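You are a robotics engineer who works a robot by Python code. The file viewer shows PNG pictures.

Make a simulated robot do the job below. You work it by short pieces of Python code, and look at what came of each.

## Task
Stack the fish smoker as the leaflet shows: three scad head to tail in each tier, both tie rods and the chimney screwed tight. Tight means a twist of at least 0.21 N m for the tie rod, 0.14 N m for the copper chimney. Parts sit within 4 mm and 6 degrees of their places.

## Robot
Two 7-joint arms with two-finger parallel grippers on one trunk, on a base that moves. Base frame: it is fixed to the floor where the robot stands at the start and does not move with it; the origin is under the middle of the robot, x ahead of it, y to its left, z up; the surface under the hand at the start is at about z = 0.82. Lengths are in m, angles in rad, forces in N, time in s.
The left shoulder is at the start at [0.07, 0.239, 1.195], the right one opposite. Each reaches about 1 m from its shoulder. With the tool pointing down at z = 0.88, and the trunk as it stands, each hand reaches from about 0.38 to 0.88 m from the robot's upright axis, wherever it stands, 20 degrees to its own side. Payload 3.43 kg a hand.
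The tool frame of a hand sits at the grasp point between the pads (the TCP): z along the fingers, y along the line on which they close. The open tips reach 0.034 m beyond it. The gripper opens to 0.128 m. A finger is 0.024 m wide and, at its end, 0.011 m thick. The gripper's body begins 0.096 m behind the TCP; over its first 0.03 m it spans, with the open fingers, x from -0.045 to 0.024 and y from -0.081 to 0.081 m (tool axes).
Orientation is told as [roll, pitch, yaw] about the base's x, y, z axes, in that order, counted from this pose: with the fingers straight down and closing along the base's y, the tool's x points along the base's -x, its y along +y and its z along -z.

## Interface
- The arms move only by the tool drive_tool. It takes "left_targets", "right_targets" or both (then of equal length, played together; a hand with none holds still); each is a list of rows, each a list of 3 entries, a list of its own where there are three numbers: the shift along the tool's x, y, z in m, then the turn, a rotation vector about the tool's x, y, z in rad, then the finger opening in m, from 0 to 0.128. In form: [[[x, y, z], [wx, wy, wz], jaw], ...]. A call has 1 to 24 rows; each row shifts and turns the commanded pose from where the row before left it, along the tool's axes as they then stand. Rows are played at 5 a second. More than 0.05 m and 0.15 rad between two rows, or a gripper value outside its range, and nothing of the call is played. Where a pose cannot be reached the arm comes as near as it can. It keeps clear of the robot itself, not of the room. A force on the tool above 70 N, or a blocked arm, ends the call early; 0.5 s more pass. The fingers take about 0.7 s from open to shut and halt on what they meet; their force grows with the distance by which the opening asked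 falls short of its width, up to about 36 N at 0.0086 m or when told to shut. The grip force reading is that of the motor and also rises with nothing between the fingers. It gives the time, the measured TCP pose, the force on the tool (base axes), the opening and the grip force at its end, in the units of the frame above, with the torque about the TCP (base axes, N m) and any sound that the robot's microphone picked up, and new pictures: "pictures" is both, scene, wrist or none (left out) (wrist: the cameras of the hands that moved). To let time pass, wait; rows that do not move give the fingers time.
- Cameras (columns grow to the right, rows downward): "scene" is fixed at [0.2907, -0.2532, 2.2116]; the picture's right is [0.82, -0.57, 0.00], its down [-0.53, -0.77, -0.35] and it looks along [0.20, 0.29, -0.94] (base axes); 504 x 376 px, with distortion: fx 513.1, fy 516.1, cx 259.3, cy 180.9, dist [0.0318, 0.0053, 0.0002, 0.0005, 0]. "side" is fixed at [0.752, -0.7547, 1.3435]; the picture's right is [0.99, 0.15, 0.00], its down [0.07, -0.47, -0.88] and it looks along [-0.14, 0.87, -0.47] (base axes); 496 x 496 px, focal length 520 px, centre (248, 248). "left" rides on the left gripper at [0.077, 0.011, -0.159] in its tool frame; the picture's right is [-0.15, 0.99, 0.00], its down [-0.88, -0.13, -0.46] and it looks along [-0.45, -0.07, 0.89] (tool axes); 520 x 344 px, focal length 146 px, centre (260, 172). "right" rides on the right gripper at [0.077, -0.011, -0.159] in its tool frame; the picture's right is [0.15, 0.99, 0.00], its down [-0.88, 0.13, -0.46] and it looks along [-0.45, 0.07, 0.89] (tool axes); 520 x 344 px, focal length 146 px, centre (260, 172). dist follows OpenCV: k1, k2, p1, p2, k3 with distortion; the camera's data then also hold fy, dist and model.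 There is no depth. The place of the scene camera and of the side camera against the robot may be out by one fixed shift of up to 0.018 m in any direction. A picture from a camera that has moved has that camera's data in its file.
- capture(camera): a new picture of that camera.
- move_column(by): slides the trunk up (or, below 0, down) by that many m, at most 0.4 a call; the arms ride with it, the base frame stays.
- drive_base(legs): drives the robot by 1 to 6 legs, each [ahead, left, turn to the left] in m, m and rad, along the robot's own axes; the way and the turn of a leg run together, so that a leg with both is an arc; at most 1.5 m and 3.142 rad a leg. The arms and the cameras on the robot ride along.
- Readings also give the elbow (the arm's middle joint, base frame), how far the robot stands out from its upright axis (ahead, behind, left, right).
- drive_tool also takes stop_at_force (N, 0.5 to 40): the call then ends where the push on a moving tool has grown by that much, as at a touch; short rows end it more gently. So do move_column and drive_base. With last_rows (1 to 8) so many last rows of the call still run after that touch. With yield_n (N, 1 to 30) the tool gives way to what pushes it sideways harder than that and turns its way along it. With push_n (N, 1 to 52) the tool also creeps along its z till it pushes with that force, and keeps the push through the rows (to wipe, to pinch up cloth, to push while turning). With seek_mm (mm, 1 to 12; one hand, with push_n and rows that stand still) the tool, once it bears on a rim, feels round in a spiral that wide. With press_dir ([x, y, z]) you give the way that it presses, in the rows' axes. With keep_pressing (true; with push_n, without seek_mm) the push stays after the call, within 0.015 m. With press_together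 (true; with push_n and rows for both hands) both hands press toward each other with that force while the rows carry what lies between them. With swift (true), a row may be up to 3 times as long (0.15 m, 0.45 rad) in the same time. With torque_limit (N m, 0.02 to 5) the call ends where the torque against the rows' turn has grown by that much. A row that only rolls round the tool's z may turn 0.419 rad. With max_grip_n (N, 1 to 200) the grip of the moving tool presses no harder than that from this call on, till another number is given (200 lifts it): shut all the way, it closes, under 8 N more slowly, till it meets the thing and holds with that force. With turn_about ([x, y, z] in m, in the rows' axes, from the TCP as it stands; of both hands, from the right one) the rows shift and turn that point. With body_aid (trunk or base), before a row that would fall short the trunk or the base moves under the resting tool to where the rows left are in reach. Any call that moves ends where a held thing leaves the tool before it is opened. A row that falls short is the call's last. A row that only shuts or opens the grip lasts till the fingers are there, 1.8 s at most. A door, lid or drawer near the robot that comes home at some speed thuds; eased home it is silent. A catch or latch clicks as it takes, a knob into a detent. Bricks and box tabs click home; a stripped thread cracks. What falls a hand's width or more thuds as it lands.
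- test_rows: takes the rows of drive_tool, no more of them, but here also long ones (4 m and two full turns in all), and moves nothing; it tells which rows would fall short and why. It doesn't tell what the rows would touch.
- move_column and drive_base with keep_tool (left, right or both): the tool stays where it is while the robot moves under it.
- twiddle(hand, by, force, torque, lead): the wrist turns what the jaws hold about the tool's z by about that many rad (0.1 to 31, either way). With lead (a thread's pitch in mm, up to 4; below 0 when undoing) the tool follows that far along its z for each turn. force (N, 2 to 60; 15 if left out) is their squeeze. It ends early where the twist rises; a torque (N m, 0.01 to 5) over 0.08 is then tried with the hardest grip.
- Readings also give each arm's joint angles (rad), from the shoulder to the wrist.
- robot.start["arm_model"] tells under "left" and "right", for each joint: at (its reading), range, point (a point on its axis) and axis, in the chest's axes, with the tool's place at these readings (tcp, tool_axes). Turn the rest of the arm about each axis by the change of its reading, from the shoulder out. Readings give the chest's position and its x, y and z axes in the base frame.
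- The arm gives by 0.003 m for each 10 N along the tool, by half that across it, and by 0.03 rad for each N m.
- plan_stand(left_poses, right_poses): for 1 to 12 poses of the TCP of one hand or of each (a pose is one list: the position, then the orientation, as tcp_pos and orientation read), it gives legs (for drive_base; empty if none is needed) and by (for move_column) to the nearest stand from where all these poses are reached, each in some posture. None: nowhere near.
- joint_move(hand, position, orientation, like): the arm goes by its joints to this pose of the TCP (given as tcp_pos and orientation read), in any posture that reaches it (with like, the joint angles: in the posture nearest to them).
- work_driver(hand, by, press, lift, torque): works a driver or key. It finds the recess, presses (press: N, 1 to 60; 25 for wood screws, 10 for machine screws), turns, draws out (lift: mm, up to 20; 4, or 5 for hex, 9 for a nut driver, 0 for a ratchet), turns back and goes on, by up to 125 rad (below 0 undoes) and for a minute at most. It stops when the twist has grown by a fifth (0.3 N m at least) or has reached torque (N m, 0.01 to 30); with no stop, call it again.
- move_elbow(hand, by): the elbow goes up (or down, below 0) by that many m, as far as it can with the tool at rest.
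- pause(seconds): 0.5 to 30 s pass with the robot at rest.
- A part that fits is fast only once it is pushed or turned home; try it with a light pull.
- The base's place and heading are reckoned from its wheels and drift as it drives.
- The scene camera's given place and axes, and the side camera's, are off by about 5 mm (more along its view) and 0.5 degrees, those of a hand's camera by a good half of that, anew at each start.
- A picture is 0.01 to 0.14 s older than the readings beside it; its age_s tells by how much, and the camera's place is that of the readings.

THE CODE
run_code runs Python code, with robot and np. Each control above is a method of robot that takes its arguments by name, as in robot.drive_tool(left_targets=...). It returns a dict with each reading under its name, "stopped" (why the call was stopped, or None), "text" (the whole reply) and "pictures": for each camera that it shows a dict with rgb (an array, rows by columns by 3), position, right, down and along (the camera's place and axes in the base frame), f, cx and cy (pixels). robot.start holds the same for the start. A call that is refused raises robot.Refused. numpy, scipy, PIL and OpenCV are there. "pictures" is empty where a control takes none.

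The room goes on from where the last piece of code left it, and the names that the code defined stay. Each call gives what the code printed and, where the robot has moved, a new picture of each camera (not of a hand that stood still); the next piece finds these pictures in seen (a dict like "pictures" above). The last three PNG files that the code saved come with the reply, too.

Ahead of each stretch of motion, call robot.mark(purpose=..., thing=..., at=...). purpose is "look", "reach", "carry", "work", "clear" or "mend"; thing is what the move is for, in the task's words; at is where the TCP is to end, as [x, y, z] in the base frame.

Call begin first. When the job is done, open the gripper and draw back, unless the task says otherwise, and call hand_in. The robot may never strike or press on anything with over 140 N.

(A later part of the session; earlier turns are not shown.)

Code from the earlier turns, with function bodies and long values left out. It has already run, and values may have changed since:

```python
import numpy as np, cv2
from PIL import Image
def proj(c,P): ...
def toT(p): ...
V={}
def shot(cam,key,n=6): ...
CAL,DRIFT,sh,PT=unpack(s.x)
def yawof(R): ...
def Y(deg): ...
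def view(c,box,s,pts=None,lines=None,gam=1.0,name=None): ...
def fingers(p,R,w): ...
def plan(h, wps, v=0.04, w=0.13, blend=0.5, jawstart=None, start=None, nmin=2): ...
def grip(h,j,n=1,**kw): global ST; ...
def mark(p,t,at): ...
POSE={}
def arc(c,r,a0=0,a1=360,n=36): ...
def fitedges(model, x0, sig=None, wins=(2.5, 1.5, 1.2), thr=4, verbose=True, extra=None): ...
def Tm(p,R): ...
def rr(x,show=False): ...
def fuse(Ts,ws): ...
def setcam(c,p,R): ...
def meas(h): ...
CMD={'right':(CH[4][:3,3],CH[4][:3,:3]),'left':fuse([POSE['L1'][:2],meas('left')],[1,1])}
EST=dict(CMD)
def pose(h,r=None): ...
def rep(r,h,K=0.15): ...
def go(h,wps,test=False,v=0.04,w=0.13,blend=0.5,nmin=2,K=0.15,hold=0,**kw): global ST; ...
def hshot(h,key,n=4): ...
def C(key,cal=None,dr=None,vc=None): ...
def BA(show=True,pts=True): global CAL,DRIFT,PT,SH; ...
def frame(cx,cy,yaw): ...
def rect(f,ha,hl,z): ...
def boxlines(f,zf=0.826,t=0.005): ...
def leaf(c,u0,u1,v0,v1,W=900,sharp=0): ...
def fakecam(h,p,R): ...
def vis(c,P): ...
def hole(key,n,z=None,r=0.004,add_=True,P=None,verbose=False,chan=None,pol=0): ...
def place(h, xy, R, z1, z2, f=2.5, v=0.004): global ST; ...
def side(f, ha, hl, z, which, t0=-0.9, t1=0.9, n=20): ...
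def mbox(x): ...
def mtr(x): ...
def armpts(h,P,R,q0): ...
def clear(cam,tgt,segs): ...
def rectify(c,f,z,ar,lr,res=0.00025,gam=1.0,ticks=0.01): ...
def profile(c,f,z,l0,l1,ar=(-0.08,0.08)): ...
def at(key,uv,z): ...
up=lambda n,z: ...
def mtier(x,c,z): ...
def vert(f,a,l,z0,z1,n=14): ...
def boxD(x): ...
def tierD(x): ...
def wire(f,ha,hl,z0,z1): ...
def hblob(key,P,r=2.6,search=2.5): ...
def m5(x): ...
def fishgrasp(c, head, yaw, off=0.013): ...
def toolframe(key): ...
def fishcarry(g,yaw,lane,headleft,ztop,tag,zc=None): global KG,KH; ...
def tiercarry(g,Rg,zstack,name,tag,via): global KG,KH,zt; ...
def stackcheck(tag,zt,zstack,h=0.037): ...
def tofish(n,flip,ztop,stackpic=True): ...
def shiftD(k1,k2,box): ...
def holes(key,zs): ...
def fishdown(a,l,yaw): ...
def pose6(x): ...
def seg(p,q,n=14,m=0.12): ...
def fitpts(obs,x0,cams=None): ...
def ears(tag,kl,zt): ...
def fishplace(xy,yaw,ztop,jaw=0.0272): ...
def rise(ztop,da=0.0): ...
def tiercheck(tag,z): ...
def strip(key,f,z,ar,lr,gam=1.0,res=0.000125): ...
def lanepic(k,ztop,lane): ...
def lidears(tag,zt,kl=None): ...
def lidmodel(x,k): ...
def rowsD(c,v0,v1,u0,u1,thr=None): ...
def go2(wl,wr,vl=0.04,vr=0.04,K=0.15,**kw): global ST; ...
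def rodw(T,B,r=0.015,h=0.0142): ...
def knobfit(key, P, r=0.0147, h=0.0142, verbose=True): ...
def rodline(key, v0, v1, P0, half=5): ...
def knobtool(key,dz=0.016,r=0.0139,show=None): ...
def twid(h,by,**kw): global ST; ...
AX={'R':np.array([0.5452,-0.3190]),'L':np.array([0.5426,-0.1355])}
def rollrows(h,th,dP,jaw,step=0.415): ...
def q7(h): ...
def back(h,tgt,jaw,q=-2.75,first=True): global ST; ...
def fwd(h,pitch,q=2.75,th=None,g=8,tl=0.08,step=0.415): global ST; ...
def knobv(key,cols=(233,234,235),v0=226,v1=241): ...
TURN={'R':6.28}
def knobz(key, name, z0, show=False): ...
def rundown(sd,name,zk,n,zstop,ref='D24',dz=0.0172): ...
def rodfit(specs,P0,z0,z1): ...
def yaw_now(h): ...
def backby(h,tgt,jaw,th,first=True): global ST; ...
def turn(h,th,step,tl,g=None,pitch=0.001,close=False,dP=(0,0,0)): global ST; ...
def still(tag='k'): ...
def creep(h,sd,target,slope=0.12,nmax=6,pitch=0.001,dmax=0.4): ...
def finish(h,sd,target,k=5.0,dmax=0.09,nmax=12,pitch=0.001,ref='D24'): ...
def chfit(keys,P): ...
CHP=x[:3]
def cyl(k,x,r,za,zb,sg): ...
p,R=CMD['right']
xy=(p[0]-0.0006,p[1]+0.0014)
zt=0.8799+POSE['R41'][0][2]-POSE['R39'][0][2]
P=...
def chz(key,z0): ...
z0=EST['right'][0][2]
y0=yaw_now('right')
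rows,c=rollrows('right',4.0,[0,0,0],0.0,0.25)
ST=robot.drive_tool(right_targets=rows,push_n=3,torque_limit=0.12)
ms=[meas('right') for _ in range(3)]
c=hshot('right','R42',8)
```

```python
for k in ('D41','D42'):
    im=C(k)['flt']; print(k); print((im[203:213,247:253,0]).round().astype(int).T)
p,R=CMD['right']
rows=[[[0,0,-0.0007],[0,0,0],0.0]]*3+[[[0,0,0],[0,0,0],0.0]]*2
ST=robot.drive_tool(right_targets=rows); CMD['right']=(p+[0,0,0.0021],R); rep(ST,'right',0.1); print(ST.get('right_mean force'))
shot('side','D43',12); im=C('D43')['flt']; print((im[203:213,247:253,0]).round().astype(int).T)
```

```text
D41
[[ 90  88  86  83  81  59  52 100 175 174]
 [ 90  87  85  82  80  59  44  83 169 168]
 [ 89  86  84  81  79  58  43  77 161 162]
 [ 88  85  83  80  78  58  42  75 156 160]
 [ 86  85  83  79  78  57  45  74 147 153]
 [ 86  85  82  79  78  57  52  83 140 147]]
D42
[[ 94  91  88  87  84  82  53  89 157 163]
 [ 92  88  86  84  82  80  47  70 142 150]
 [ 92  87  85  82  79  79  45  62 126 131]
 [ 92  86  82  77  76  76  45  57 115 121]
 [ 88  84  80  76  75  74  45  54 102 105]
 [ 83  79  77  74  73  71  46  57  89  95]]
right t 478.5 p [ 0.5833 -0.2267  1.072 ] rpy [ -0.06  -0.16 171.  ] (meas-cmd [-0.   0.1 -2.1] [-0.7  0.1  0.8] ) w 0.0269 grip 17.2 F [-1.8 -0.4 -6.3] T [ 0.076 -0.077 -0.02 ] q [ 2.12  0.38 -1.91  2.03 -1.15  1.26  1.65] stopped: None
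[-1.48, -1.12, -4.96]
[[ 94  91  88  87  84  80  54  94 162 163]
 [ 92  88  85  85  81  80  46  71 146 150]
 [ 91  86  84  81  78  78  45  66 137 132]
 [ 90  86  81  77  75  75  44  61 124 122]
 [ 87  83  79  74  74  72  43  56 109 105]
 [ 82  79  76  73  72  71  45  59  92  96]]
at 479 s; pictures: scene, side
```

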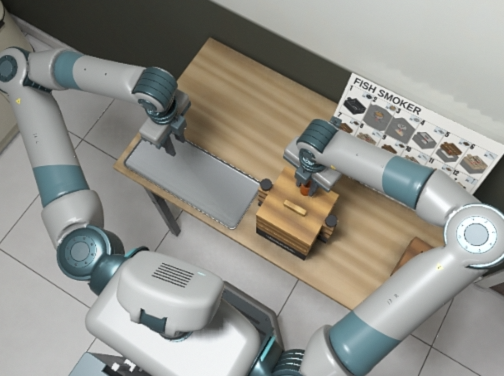

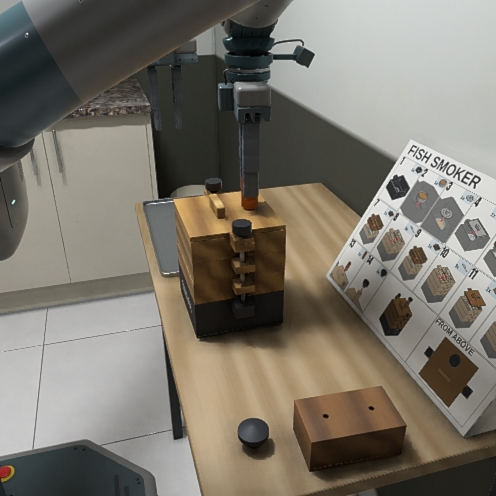

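```python
AX['C']=CMD['right'][0][:2].copy()
def chtop(key,z0):
    P,r_,uv=hole(key,'x',P=(0.5838,-0.2264,z0),r=0.0095,add_=False,pol=-1); return P
def shoulder(key):
    g=C(key)['flt'][203:216,248:252,0].mean(1); return g.round().astype(int)
for z in (1.0096,1.012,1.014,1.016): print(z,proj(C('D42'),[0.584-0.0036,-0.2264-0.013,z]).round(2))
zc=1.0713; pitchC=0.0013
for i in range(2):
    backby('right',(*AX['C'],zc),0.036,np.radians(234 if i==0 else 255))
    d=turn('right',np.radians(255),0.415,0.1,g=10,close=True,pitch=pitchC); TURN['C']+=d; zc-=d*pitchC/6.283
    F=toT(ST['right_contact_force'])
    if np.hypot(*F[:2])>2.5: AX['C']=AX['C']+F[:2]*0.00008
    shot('side','Dc%d'%i,10); print('total %.1f'%TURN['C'],shoulder('Dc%d'%i),shiftD('D24','Dc%d'%i,(195,305,285,340)).round(2))
    if ST['stopped']: break
Image.fromarray(np.hstack([view(C(k),(230,160,270,220),12,gam=0.7) for k in ('D42','Dc0','Dc%d'%i)])).save('a.png')
```

```text
1.0096 [249.84 212.03]
1.012 [249.83 210.67]
1.014 [249.82 209.54]
1.016 [249.81 208.4 ]
right t 482.0 p [ 0.5838 -0.2259  1.0705] rpy [ 0.11  0.06 45.11] (meas-cmd [ 1.1  1.6 -1.5] [-2.3 -0.7  4.5] ) w 0.0359 grip 0.1 F [0.  0.1 0.4] T [-0.013 -0.005 -0.01 ] q [ 1.76  0.42 -1.47  2.03 -1.34  1.66 -2.3 ] stopped: None
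right t 485.6 p [ 0.5835 -0.2265  1.0695] rpy [  0.01  -0.14 150.07] (meas-cmd [ 0.3  0.2 -1.4] [-1.  -0.5  2.3] ) w 0.0267 grip 9.1 F [-1.2 -2.3 -0.4] T [-0.005  0.013  0.06 ] q [ 2.15  0.37 -1.95  2.03 -1.13  1.22  2.  ] stopped: None
== rolled 4.45  Tz 0.060
total 8.5 [ 86  82  77  76  77  75  65  49  78  72  84 124 169] [-0.01 -0.02]
right t 488.6 p [ 0.5832 -0.2262  1.0699] rpy [-0.05 -0.02 45.16] (meas-cmd [ 0.2  1.4 -0.9] [-3.8 -6.5  4.8] ) w 0.0357 grip 0.1 F [-1.1  0.6  0.6] T [ 0.002 -0.045 -0.06 ] q [ 1.75  0.42 -1.46  2.03 -1.35  1.66 -2.3 ] stopped: None
right t 492.3 p [ 0.5833 -0.2261  1.0686] rpy [ -0.    -0.17 150.  ] (meas-cmd [ 0.2  1.3 -1.6] [ 0.9  1.8 -1.7] ) w 0.0268 grip 8.5 F [-2.6  0.4 -0.2] T [ 0.012  0.028 -0.01 ] q [ 2.14  0.37 -1.95  2.03 -1.13  1.23  2.  ] stopped: None
== rolled 4.45  Tz -0.010
total 12.9 [ 90  85  80  77  78  78  69  56  68  68  81 120 165] [-0.01 -0.11]
at 492 s; pictures: scene, right, side, a.png
```

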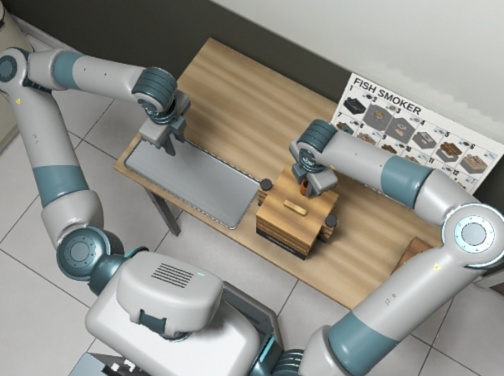

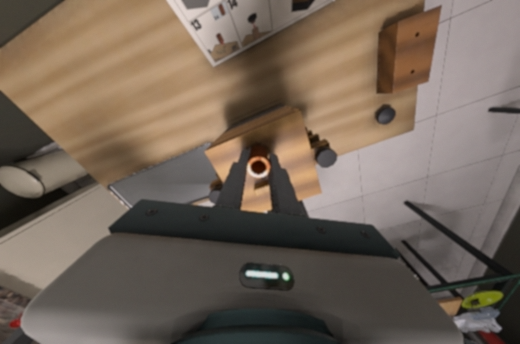

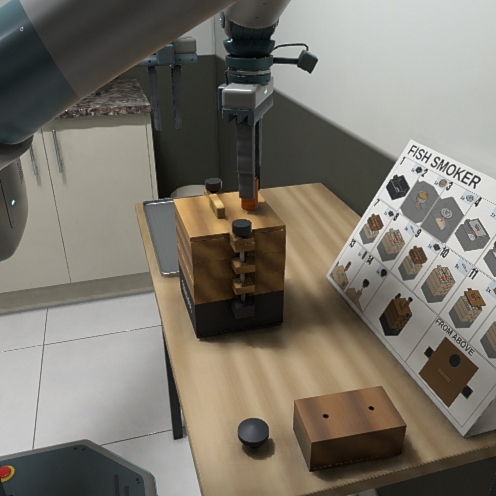

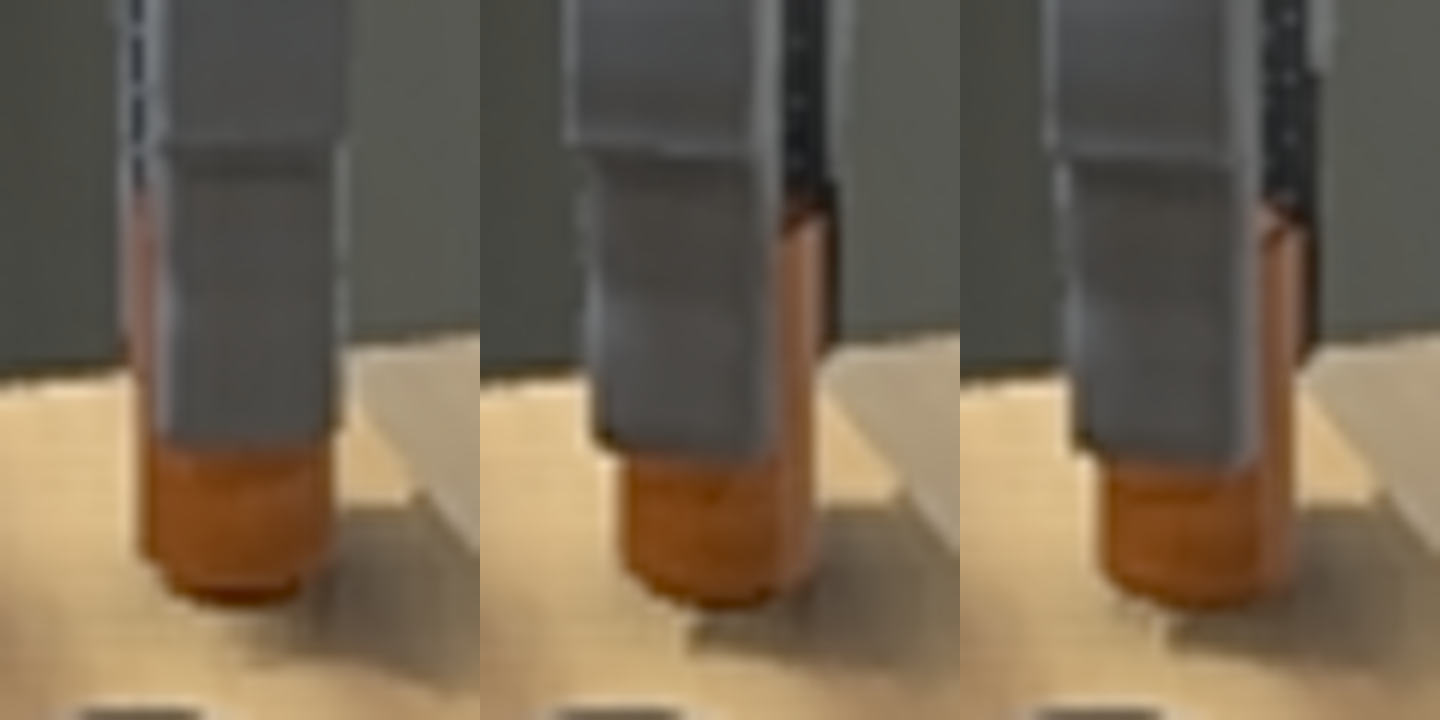

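```python
for i in range(2,6):
    backby('right',(*AX['C'],zc),0.036,np.radians(255))
    d=turn('right',np.radians(255),0.415 if i<4 else 0.3,0.1,g=10,close=True,pitch=pitchC); TURN['C']+=d; zc-=d*pitchC/6.283
    F=toT(ST['right_contact_force'])
    if np.hypot(*F[:2])>2.5: AX['C']=AX['C']+F[:2]*0.00008
    shot('side','Dc%d'%i,10); print('total %.1f'%TURN['C'],shoulder('Dc%d'%i),shiftD('D24','Dc%d'%i,(195,305,285,340)).round(2))
    if ST['stopped'] or ST['right_torque'][2]>0.09: break
Image.fromarray(np.hstack([view(C(k),(230,160,270,220),12,gam=0.7) for k in ('Dc1','Dc%d'%(i-1),'Dc%d'%i)])).save('a.png')
```

```text
right t 495.3 p [ 0.5835 -0.2261  1.0684] rpy [ 0.16  0.06 45.18] (meas-cmd [ 1.   1.5 -2. ] [-0.1  1.7  5. ] ) w 0.0362 grip 0.0 F [ 0.2  0.9 -0.6] T [-0.03 -0.02  0.01] q [ 1.75  0.42 -1.47  2.03 -1.34  1.65 -2.31] stopped: None
right t 498.9 p [ 0.5836 -0.2261  1.0678] rpy [ -0.01  -0.16 150.04] (meas-cmd [ 1.1  1.3 -1.2] [ 0.8  0.5 -1. ] ) w 0.0271 grip 9.0 F [-1.7 -1.3 -1.1] T [-0.049 -0.012  0.05 ] q [ 2.13  0.37 -1.93  2.03 -1.15  1.24  2.01] stopped: None
== rolled 4.45  Tz 0.050
total 17.4 [ 80  81  76  74  75  77  68  57  66  67  80 116 162] [ 0. -0.]
right t 502.2 p [ 0.5831 -0.2264  1.0677] rpy [-0.05 -0.07 45.21] (meas-cmd [ 0.4  0.9 -1.7] [-1.9 -7.1  5. ] ) w 0.0357 grip 0.0 F [-0.   0.2  0.5] T [-0.047  0.042  0.   ] q [ 1.75  0.42 -1.47  2.04 -1.35  1.66 -2.3 ] stopped: None
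right t 504.6 p [ 0.5839 -0.2259  1.0662] rpy [  0.07  -0.07 -49.18] (meas-cmd [ 0.9  0.9 -1.3] [  -0.7   -2.2 2805.2] ) w 0.0268 grip 9.1 F [ 0.1 -0.9  0.4] T [-0.009  0.08  -0.08 ] q [ 1.87  0.42 -1.6   2.04 -1.3   1.53 -0.68] stopped: stopped in row 7 (right hand): the torque grew by the amount asked; the commanded pose is now the measured one
   ['stopped in row 7 (right hand): the torque grew by the amount asked; the commanded pose is now the measured one']
== rolled 1.65  Tz -0.080
total 19.0 [ 86  82  78  74  73  75  67  53  71  93 110 131 147] [-0.    0.03]
at 505 s; pictures: scene, right, side, a.png
```

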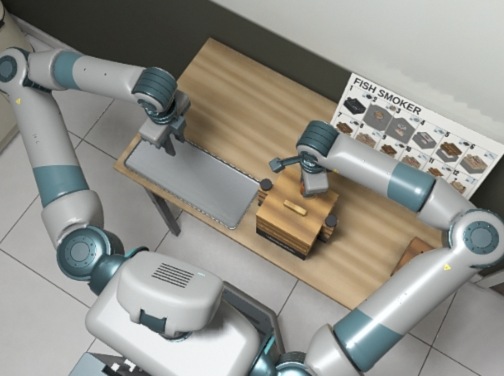

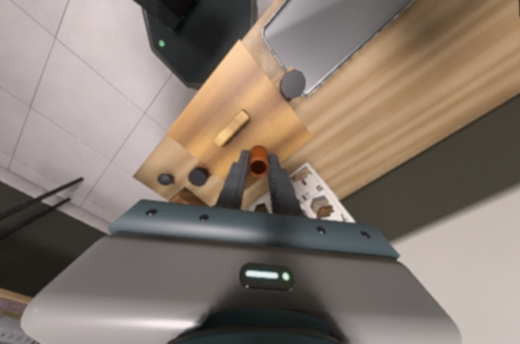

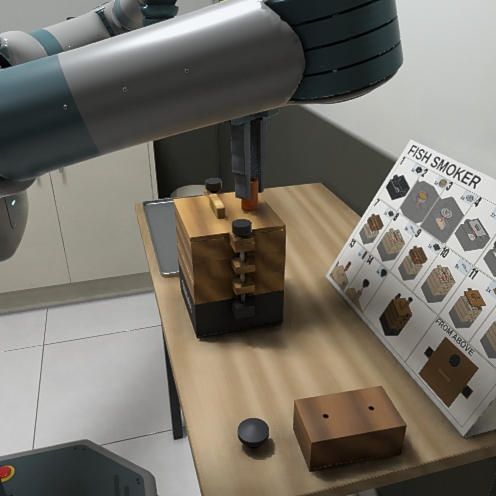

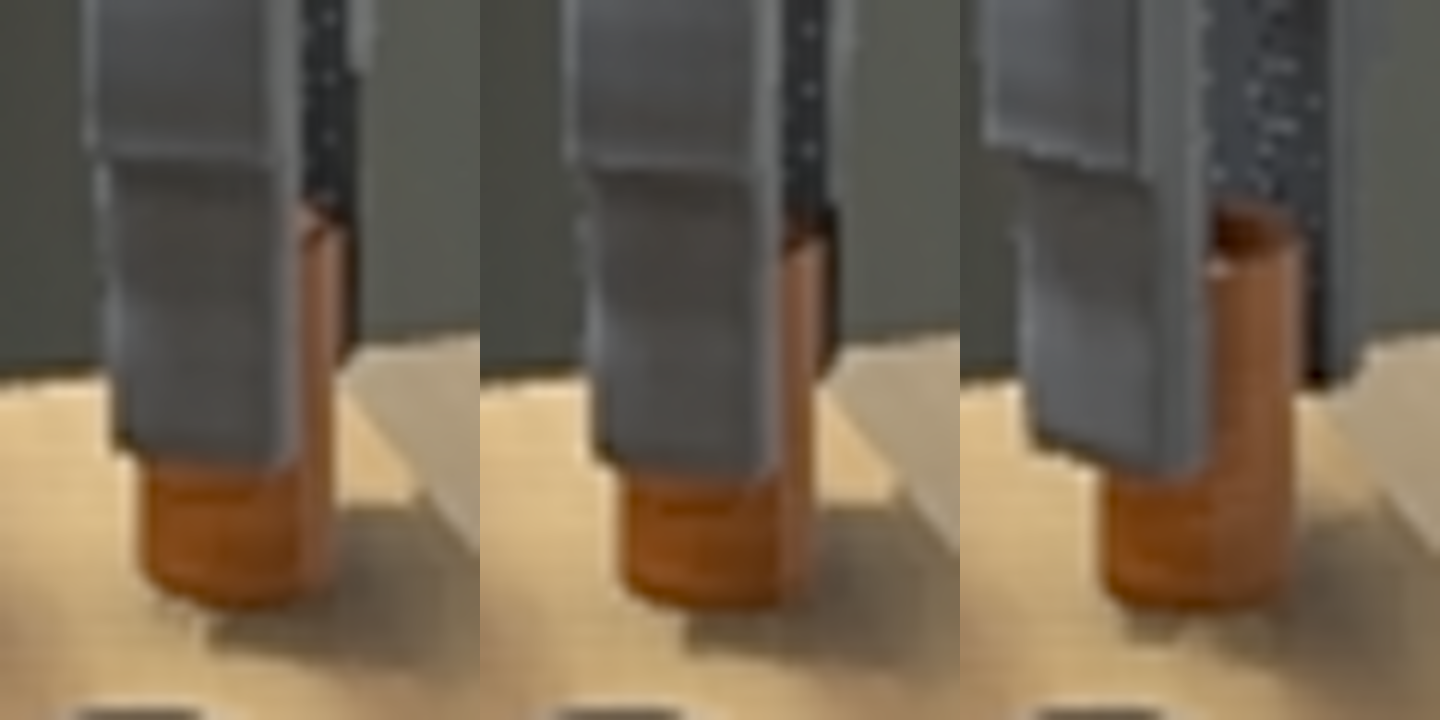

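```python
TURN['C']+=turn('right',1.8,0.08,0.34,g=24,close=True,pitch=pitchC)
print([l for l in ST['text'].split('\n') if not l.startswith(('left','right','chest','trunk','robot','stands'))])
still(); print(TURN)
view(C('Dk'),(200,160,290,250),10,gam=0.7,name='a.png');
```

```text
right t 506.2 p [ 0.5841 -0.226   1.0662] rpy [ -0.1   -0.1  -59.48] (meas-cmd [ 0.1 -0.1  0.4] [  -2.8    3.7 1620.3] ) w 0.0262 grip 19.4 F [-2.  -1.3  0.4] T [ 0.02 -0.03 -0.13] q [ 1.87  0.42 -1.61  2.03 -1.29  1.52 -0.51] stopped: stopped in row 5 (right hand): the torque grew by the amount asked; the commanded pose is now the measured one
   ['stopped in row 5 (right hand): the torque grew by the amount asked; the commanded pose is now the measured one']
== rolled 0.18  Tz -0.130
['time_s: 506.2', 'stopped in row 5 (right hand): the torque grew by the amount asked; the commanded pose is now the measured one']
firebox [-0.01  0.03] [-0.   0.6] lid right [0.02 7.71] lid left [-0.    0.39]
{'R': np.float64(27.898767555180623), 'L': np.float64(27.460930397195394), 'C': np.float64(19.184611966902665)}
at 506 s; pictures: scene, right, side, a.png
```

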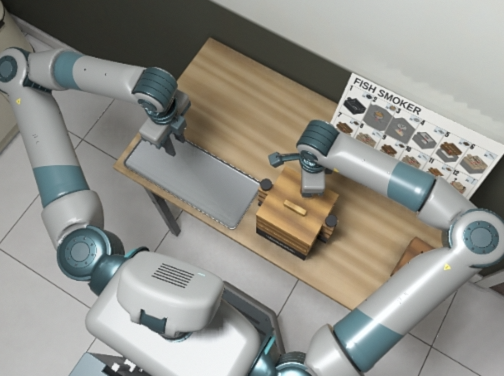

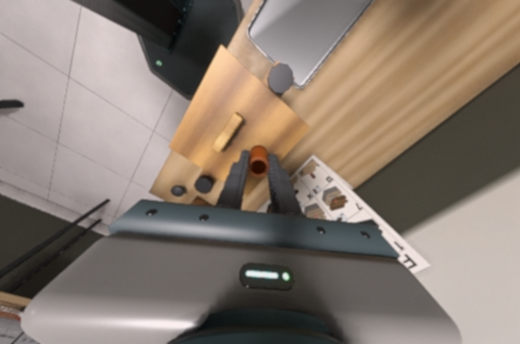

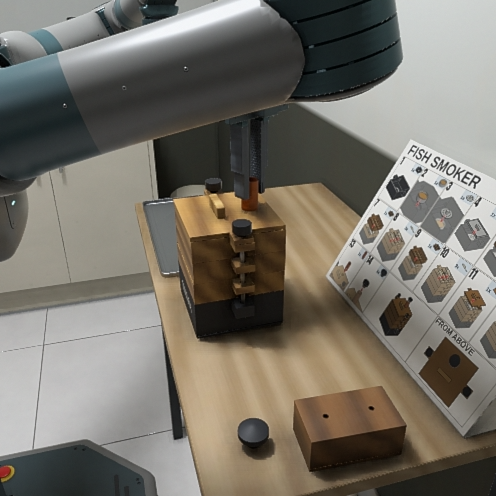

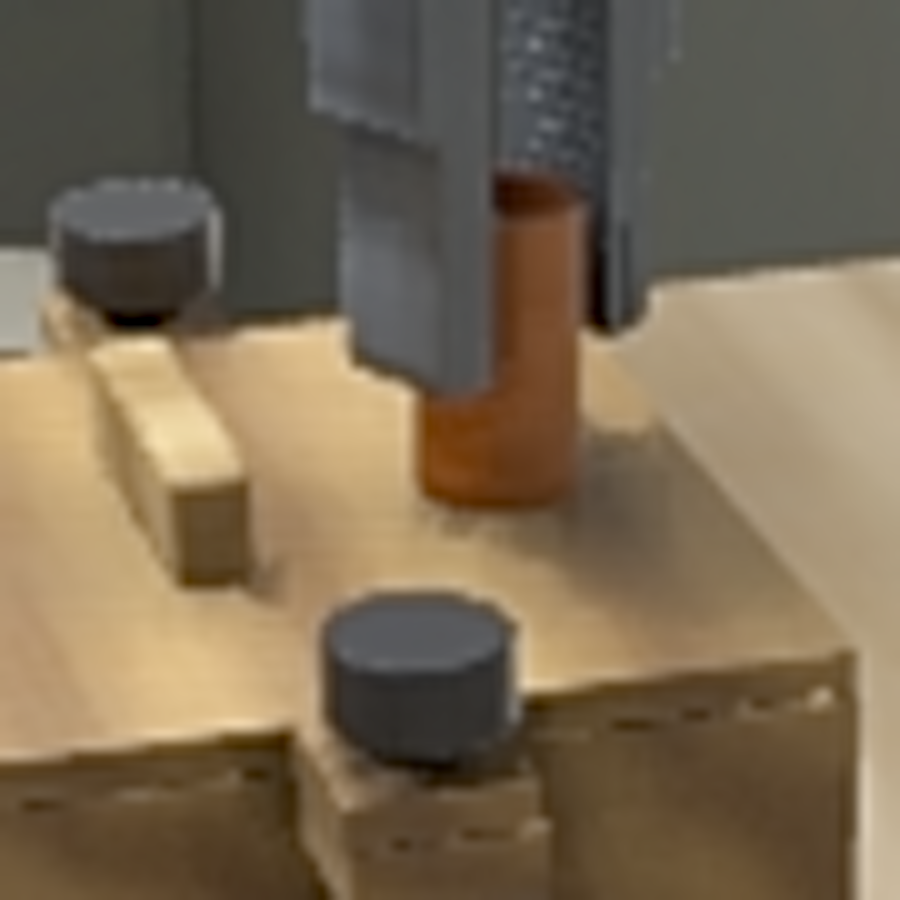

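```python
mark('work','copper chimney',EST['right'][0])
turn('right',0.05,0.025,0.6,pitch=0.0013)
print(ST['text'])
```

```text
right t 506.9 p [ 0.5841 -0.226   1.0666] rpy [ -0.16  -0.14 -61.65] (meas-cmd [ 0.  -0.1  0.9] [-2.1  1.7 24.2] ) w 0.0264 grip 20.0 F [-1.9 -0.3  0. ] T [ 0.018 -0.008  0.34 ] q [ 1.87  0.42 -1.61  2.03 -1.29  1.52 -0.48] stopped: None
== rolled 0.04  Tz 0.340
time_s: 506.9
left_tcp_pos: [0.4179, 0.2911, 1.0979]
left_orientation: [-0.001, -0.001, -1.146]
left_contact_force: [0.7, -0.1, -0.5]
left_torque: [0.01, 0.01, 0.01]
left_width: 0.0304
left_finger_force: 0.1
left_joint angles: [1.726, 1.037, -1.246, 2.377, 1.963, -1.82, -0.154]
left_elbow: [0.2103, 0.542, 1.2434]
right_tcp_pos: [0.6265, 0.0246, 1.0677]
right_orientation: [-0.005, -0.003, -0.653]
right_contact_force: [-1.6, -1.0, 0.0]
right_torque: [0.02, 0.0, 0.34]
right_width: 0.0264
right_finger_force: 20.0
right_joint angles: [1.873, 0.422, -1.614, 2.03, -1.29, 1.525, -0.483]
right_elbow: [0.734, -0.297, 1.3156]
right joints allow a turn about the tool's z of: [4.189, -2.618]
trunk travel left (down, up): [-0.673, 0.267]
robot x, y, heading: [0.1621, -0.1252, 0.41]
stands out: [0.553, 0.299, 0.669, 0.448]
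chest position: [0.1669, -0.1214, 1.1922]
chest axes: [[0.9174, 0.3981, -0.0034], [-0.3981, 0.9174, -0.001], [0.0027, 0.0023, 1.0]]
at 507 s; pictures: scene, side
```

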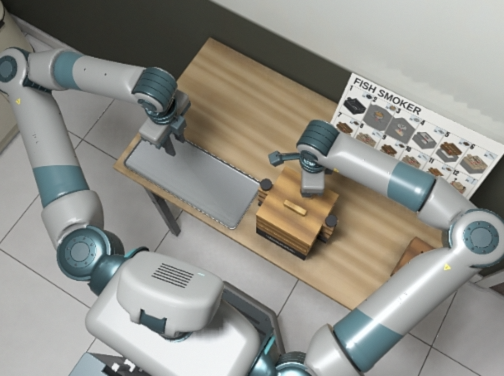

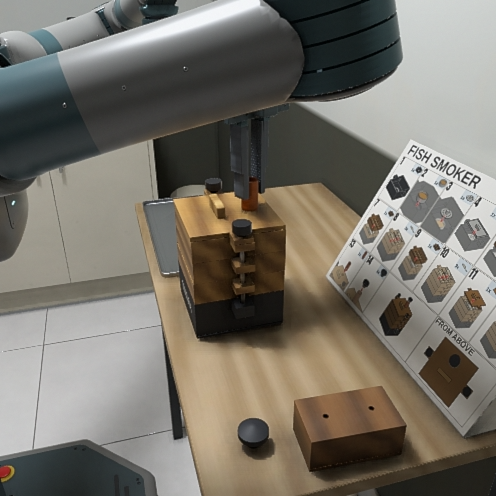

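```python
shot('side','Dcap',24)
print(PT['cap'], [k for k in V.keys() if k[0] in 'SR'])
a=view(C('Dcap'),(228,408,280,460),14,gam=0.6)
b=view(C('S31'),(368,278,404,314),20,gam=0.6)
H=max(a.shape[0],b.shape[0])
pad=lambda x:np.pad(x,((0,H-x.shape[0]),(0,0),(0,0)))
Image.fromarray(np.hstack([pad(a),pad(b)])).save('cap.png')
```

```text
[ 0.5016 -0.5327  0.8442] ['S0', 'R0', 'S1', 'R1', 'R2', 'R3', 'R4', 'R5', 'R6', 'S2', 'R7', 'R8', 'R9', 'R10', 'S3', 'R11', 'R12', 'S4', 'R13', 'R14', 'S5', 'S6', 'S7', 'S8', 'S9', 'S10', 'S11', 'SB', 'SBs', 'Sf6', 'Sf5', 'St', 'St2', 'Sf4', 'S18', 'SC', 'SC2', 'SC3', 'SC4', 'Sf3', 'Sf2', 'Sf1', 'S19', 'Sm2c', 'Sm2d', 'S20', 'SL', 'SL2', 'R20', 'R21', 'S21', 'R22', 'R23', 'R24', 'S24', 'R25', 'S25', 'R26', 'S26', 'R27', 'R28', 'R29', 'R30', 'Sk', 'Rk', 'Sk3', 'R31', 'S31', 'R32', 'R33', 'S33', 'R34', 'S34', 'R35', 'S35', 'R36', 'S36', 'R37', 'R38', 'S38', 'R39', 'R40', 'S40', 'R41', 'S41', 'R42', 'S42']
at 507 s; pictures: cap.png
```

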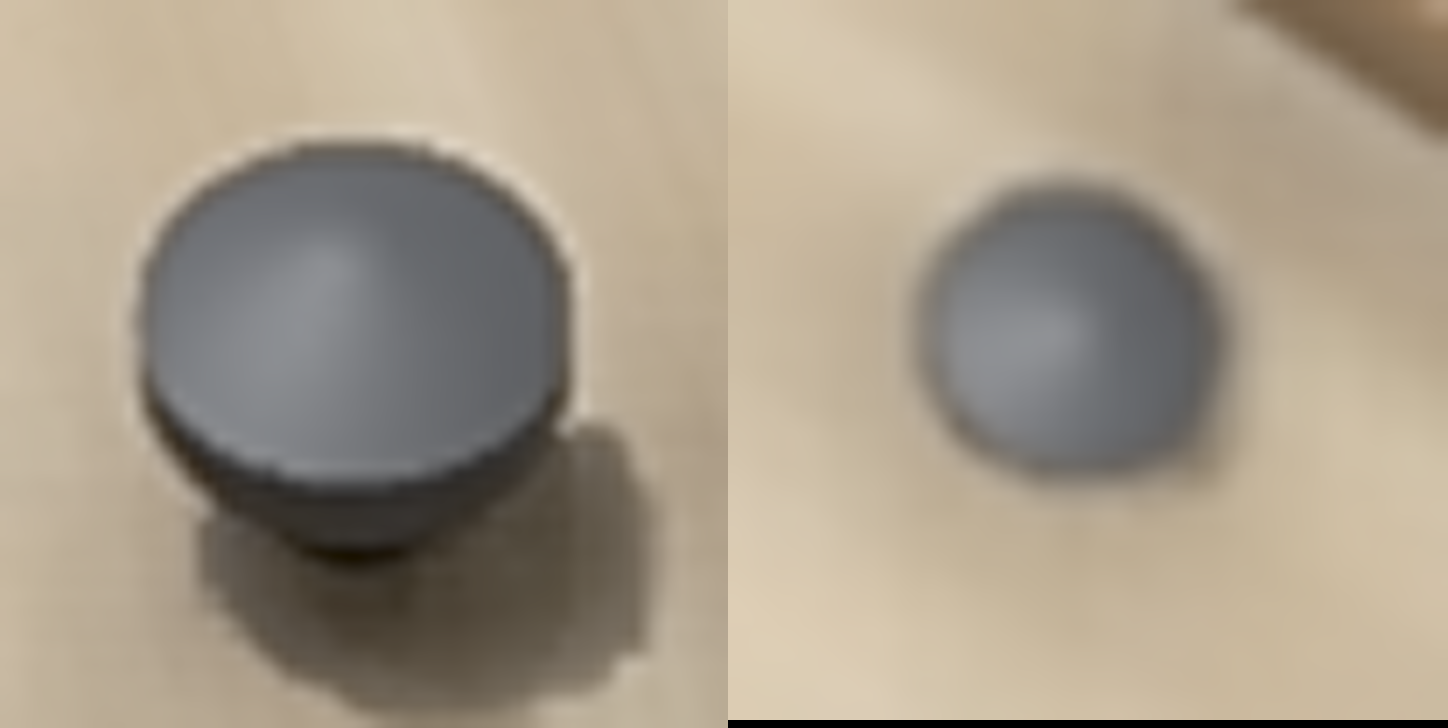

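```python
P=PT['cap']
ims=[]
for k in V.keys():
    if k[0]=='R':
        c=C(k)
        d=P-c['position']
        if d@c['along']<=0.02: continue
        uv=proj(c,P)
        dist=np.linalg.norm(d)
        if 15<uv[0]<505 and 15<uv[1]<329:
            print(k,uv.round(0),round(dist,3),'elev',round(np.degrees(np.arcsin(-d[2]/dist))))
            if dist<0.36:
                u,v=int(uv[0]),int(uv[1])
                box=(max(0,u-20),max(0,v-20),max(0,u-20)+40,max(0,v-20)+40)
                im=view(c,box,9,gam=0.6)
                im=np.pad(im,((0,360-im.shape[0]),(0,360-im.shape[1]),(0,0)))
                cv2.putText(im,k,(5,20),0,0.7,(255,0,0),2); ims.append(im)
while len(ims)%4: ims.append(np.zeros((360,360,3),np.uint8))
Image.fromarray(np.vstack([np.hstack(ims[i:i+4]) for i in range(0,len(ims),4)])).save('cap2.png')
view(C('Dcap'),(325,245,385,325),12,gam=0.8,name='leaf14.png');
```

```text
R0 [216. 169.] 0.555 elev 60
R1 [192.  77.] 0.517 elev 68
R2 [253. 208.] 0.285 elev 49
R3 [252. 225.] 0.263 elev 43
R4 [222. 272.] 0.436 elev 28
R5 [221. 280.] 0.429 elev 26
R6 [207. 272.] 0.465 elev 27
R7 [203. 287.] 0.452 elev 23
R8 [225. 264.] 0.444 elev 30
R9 [223. 272.] 0.436 elev 28
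R10 [188. 196.] 0.305 elev 47
R11 [177. 212.] 0.276 elev 40
R12 [225. 251.] 0.463 elev 34
R13 [223. 264.] 0.445 elev 30
R14 [262.  95.] 0.536 elev 89
R20 [262.  94.] 0.536 elev 89
R21 [276.  97.] 0.354 elev 84
R22 [280.  97.] 0.315 elev 83
R23 [277.  97.] 0.368 elev 84
R24 [193.  97.] 0.551 elev 68
R25 [191.  98.] 0.538 elev 68
R26 [167.  98.] 0.419 elev 61
R27 [167.  98.] 0.42 elev 61
R28 [334. 161.] 0.447 elev 55
R29 [338.  56.] 0.402 elev 65
R30 [339.  56.] 0.402 elev 65
Rk [349. 130.] 0.427 elev 58
R31 [287.  62.] 0.356 elev 77
R32 [289.  60.] 0.322 elev 76
R33 [130.  89.] 0.638 elev 53
R34 [124.  88.] 0.629 elev 52
R35 [75. 85.] 0.532 elev 43
R36 [75. 85.] 0.532 elev 43
R37 [209.  23.] 0.393 elev 67
R42 [366. 159.] 0.518 elev 48
at 507 s; pictures: cap2.png, leaf14.png
```

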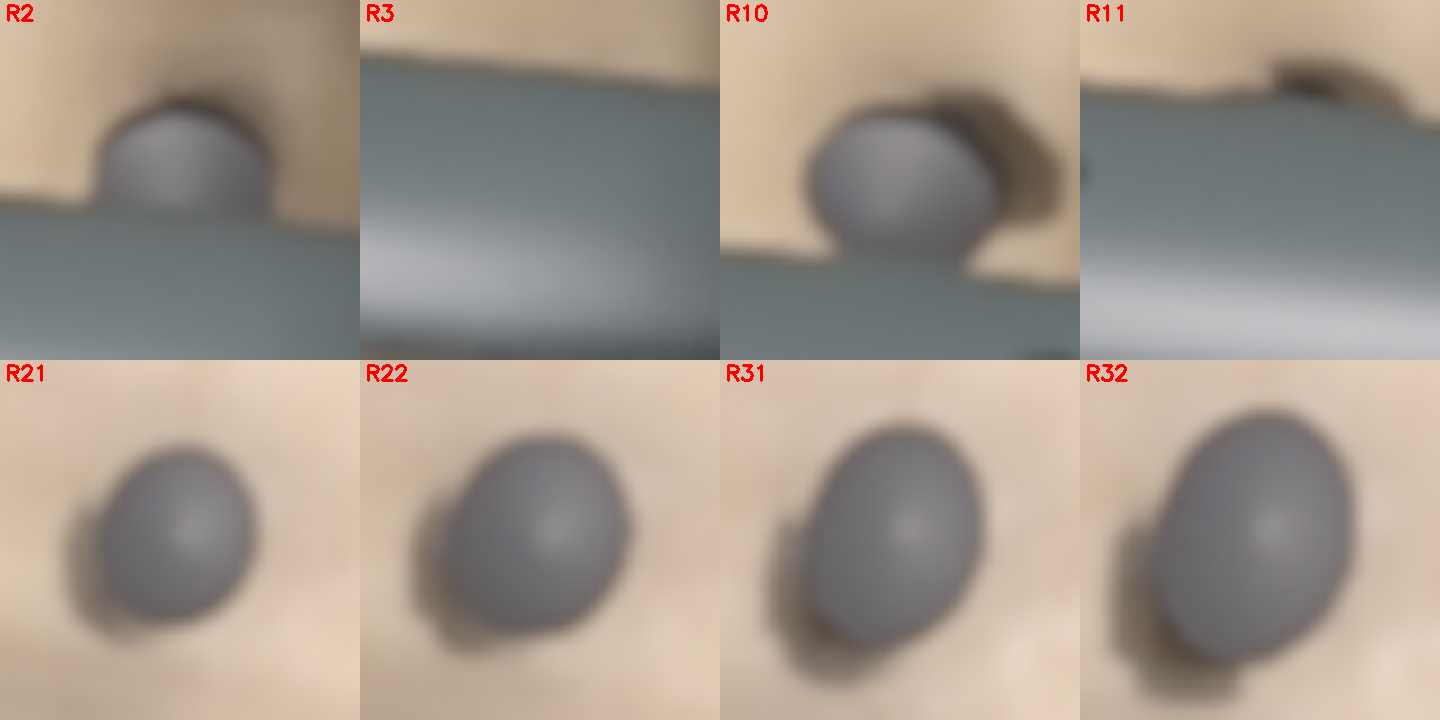

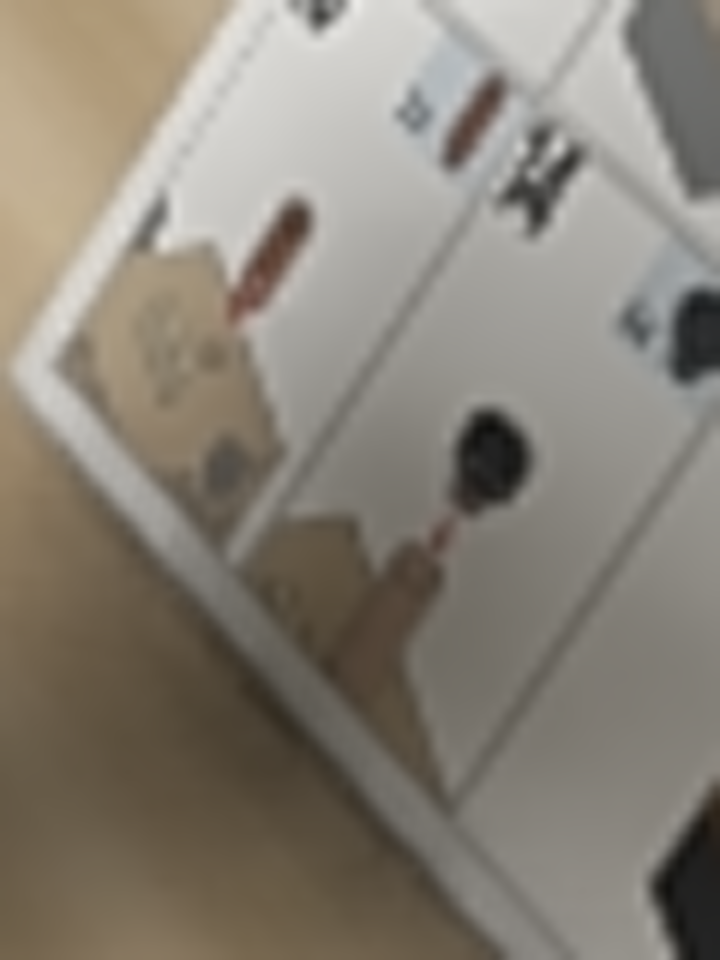

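```python
for k in ['R21','R22','R31','R32','S31','R2','R10']:
    try:
        P_,r_,uv=hole(k,'x',P=[0.5016,-0.5327,0.845],r=0.02,add_=False); print(k,P_,round(r_,4))
    except Exception as e: print(k,e)
cD=C('Dcap'); d=PT['cap'][:2]-cD['position'][:2]; az=np.degrees(np.arctan2(d[1],d[0])); print(az, np.degrees(np.arctan2(cD['position'][2]-0.845,np.linalg.norm(d))), np.linalg.norm(cD['position']-PT['cap']))
def model(x):
    c=[x[0],x[1],x[2]]
    return [(C(k),arc(c,x[3],0,350)) for k in ['R21','R22','R31','R32','S31']]+[(cD,arc(c,x[3],az+100,az+260,20))]
x=fitedges(model,[0.5016,-0.5327,0.845,0.02],sig=[.005,.005,.01,.002],wins=(2.5,1.5,1.0),verbose=2)
capx=x
view(cD,(228,408,280,460),16,gam=0.5,lines=[arc(x[:3],x[3]),arc([x[0],x[1],0.8217],0.009)],name='cap.png');
view(cD,(228,408,280,460),16,gam=0.35,name='cap3.png');
```

```text
R21 [ 0.5017 -0.5355  0.845 ] 0.0194
R22 [ 0.5015 -0.534   0.845 ] 0.0194
R31 [ 0.5012 -0.5341  0.845 ] 0.0193
R32 [ 0.5011 -0.5344  0.845 ] 0.0194
S31 [ 0.5009 -0.5335  0.845 ] 0.0204
R2 [ 0.5018 -0.5301  0.845 ] 0.0198
R10 [ 0.5013 -0.5347  0.845 ] 0.0196
74.35613734510272 46.960761951691104 0.6910239984016061
fit [ 0.5015 -0.5345  0.8467  0.0194] sd [0.0001 0.0001 0.0002 0.0001]
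[(35, -0.01, 0.45), (32, 0.07, 0.26), (34, -0.01, 0.33), (35, -0.03, 0.27), (30, 0.11, 0.34), (17, 0.04, 0.36)]
at 507 s; pictures: cap.png, cap3.png
```

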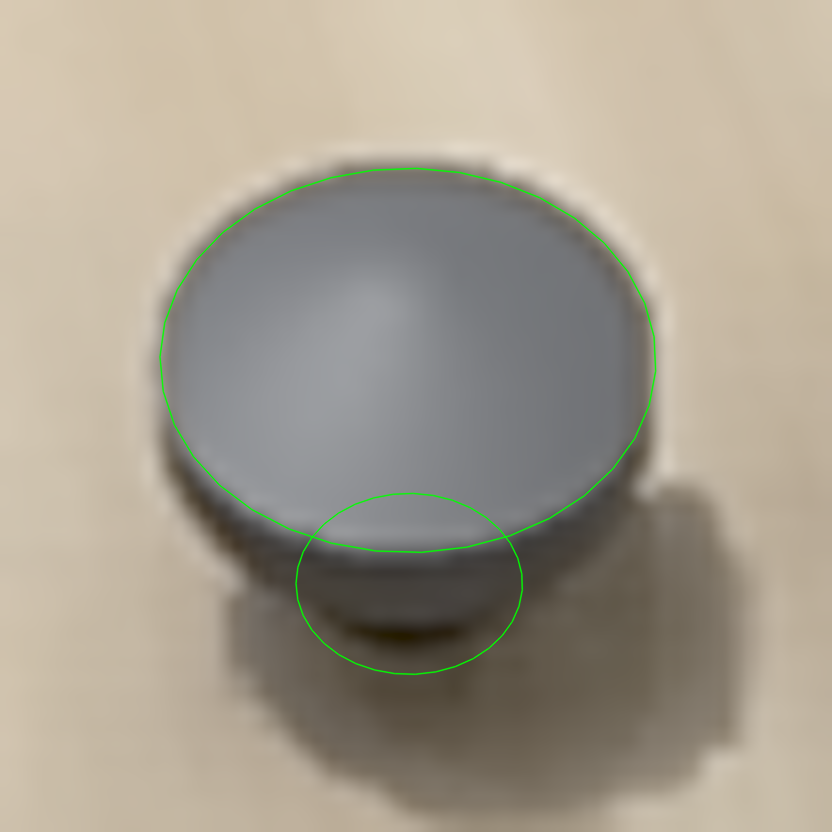

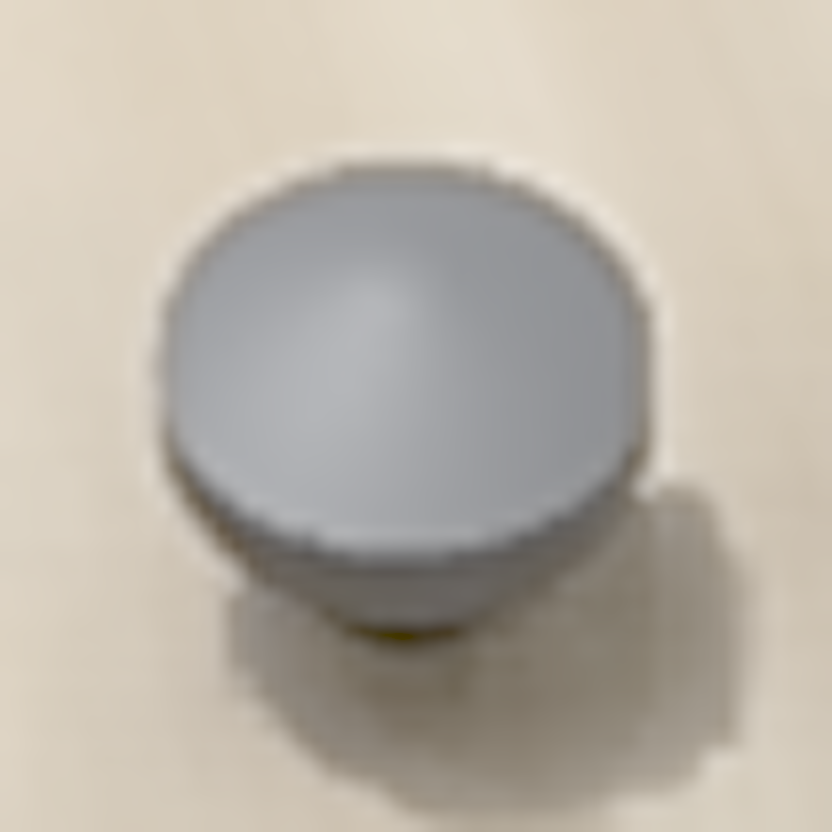

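```python
for k in ['R21','R22','R31','R32','R37','R38']: print(k,POSE[k][0].round(4),np.round(yawof(POSE[k][1]),1),POSE[k][2])
p0=CMD['right'][0]
CAP=np.array([0.5014,-0.5343,0.8467])
wp=[((p0[0],p0[1],1.125),None,0.046),((0.555,-0.40,1.125),Y(-55),0.056),((0.505,-0.525,0.99),Y(-45),0.056),((CAP[0],CAP[1],0.92),Y(-45),0.056),((CAP[0],CAP[1],0.863),Y(-45),0.056)]
go('right',wp,test=True)
smp=plan('right',wp,0.04,0.13,0.5,0.04)
for s in smp: print(s[0].round(4),round(yawof(s[1])[2],1),round(s[2],3))
```

```text
R21 [ 0.5839 -0.558   1.0357] [0.1 0.  0.1] 0.0482
R22 [ 0.5847 -0.5618  0.9962] [-0.1  0.   0.1] 0.0285
R31 [ 0.6457 -0.5662  1.0303] [0.  0.  0.2] 0.0469
R32 [ 0.6435 -0.565   0.9964] [0.1 0.1 0.2] 0.0284
R37 [ 0.5461 -0.3185  1.0466] [ 0.1  0.2 45.2] 0.0422
R38 [ 0.7104 -0.3531  0.9278] [ 0.1 -0.1  0.2] 0.0474
16 every row is in reach
[ 0.5841 -0.226   1.0852] -62.2 0.042
[ 0.5824 -0.2361  1.1127] -62.2 0.046
[ 0.5781 -0.2617  1.1245] -60.7 0.048
[ 0.572  -0.2985  1.125 ] -59.2 0.05
[ 0.5657 -0.3358  1.125 ] -57.7 0.052
[ 0.5593 -0.3725  1.1238] -56.1 0.054
[ 0.5516 -0.4047  1.113 ] -54.5 0.056
[ 0.5424 -0.4316  1.0908] -52.5 0.056
[ 0.5324 -0.4564  1.0641] -50.5 0.056
[ 0.5225 -0.4812  1.0373] -48.5 0.056
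[ 0.5129 -0.5052  1.0102] -46.5 0.056
[ 0.5061 -0.5223  0.9793] -45.0 0.056
[ 0.5028 -0.5308  0.944 ] -45.0 0.056
[ 0.5017 -0.5336  0.9064] -45.0 0.056
[ 0.5014 -0.5343  0.8762] -45.0 0.056
[ 0.5014 -0.5343  0.863 ] -45.0 0.056
at 507 s; pictures: scene, side
```

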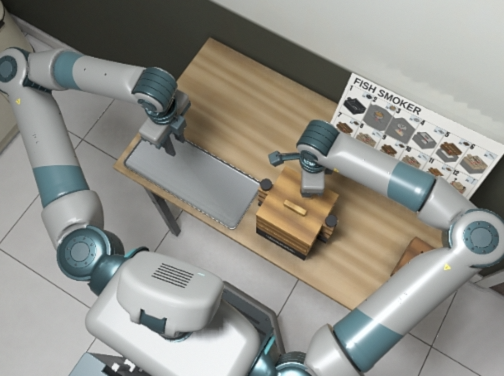

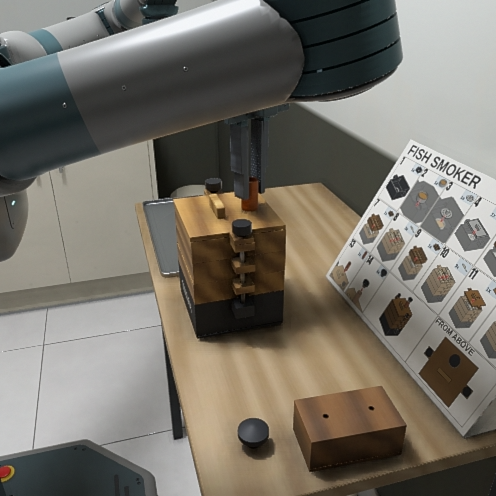

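```python
p0=CMD['right'][0]
mark('clear','copper chimney',(p0[0],p0[1],1.125))
grip('right',0.042)
mark('reach','chimney cap',(CAP[0],CAP[1],0.863))
wp=[((p0[0],p0[1],1.128),None,0.046),((0.555,-0.40,1.125),Y(-55),0.056),((0.505,-0.525,0.99),Y(-45),0.056),((CAP[0],CAP[1],0.93),Y(-45),0.056),((CAP[0],CAP[1],0.892),Y(-45),0.056)]
go('right',wp)
c=hshot('right','R50',8); shot('scene','S50',16); shot('side','D50',16)
P_,r_,uv=hole('R50','x',P=CAP,r=0.0194,add_=False,verbose=2); print(P_,r_)
view(c,(190,110,340,240),6,gam=0.7,lines=[arc(P_,r_)]+fingers(*POSE['R50']),name='a.png')
view(C('D50'),(190,140,300,260),8,gam=0.7,name='b.png');
```

```text
right t 507.7 p [ 0.5848 -0.2259  1.0658] rpy [ -0.17  -0.14 -62.03] (meas-cmd [ 1.4  0.2 -0.9] [-1.9  1.6  6. ] ) w 0.042 grip 0.0 F [-0.6  0.1  1.1] T [0.033 0.051 0.01 ] q [ 1.87  0.42 -1.62  2.03 -1.29  1.52 -0.47] stopped: None
right t 512.1 p [ 0.5023 -0.5343  0.8914] rpy [  0.08  -0.05 -44.8 ] (meas-cmd [ 1.7 -0.1 -1.2] [ 0.8 -3.1  7.1] ) w 0.0568 grip 0.1 F [ 0.  -0.7  0.7] T [ 0.009 -0.004  0.   ] q [ 1.5   1.28 -1.72  2.38 -1.75  1.43 -1.25] stopped: None
fit [ 0.4991 -0.5326  0.0199] sd [0.0002 0.0002 0.0001]
[(36, 0.01, 0.35)]
[ 0.4991 -0.5326  0.8467] 0.019935758560187516
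at 512 s; pictures: scene, right, side, a.png, b.png
```

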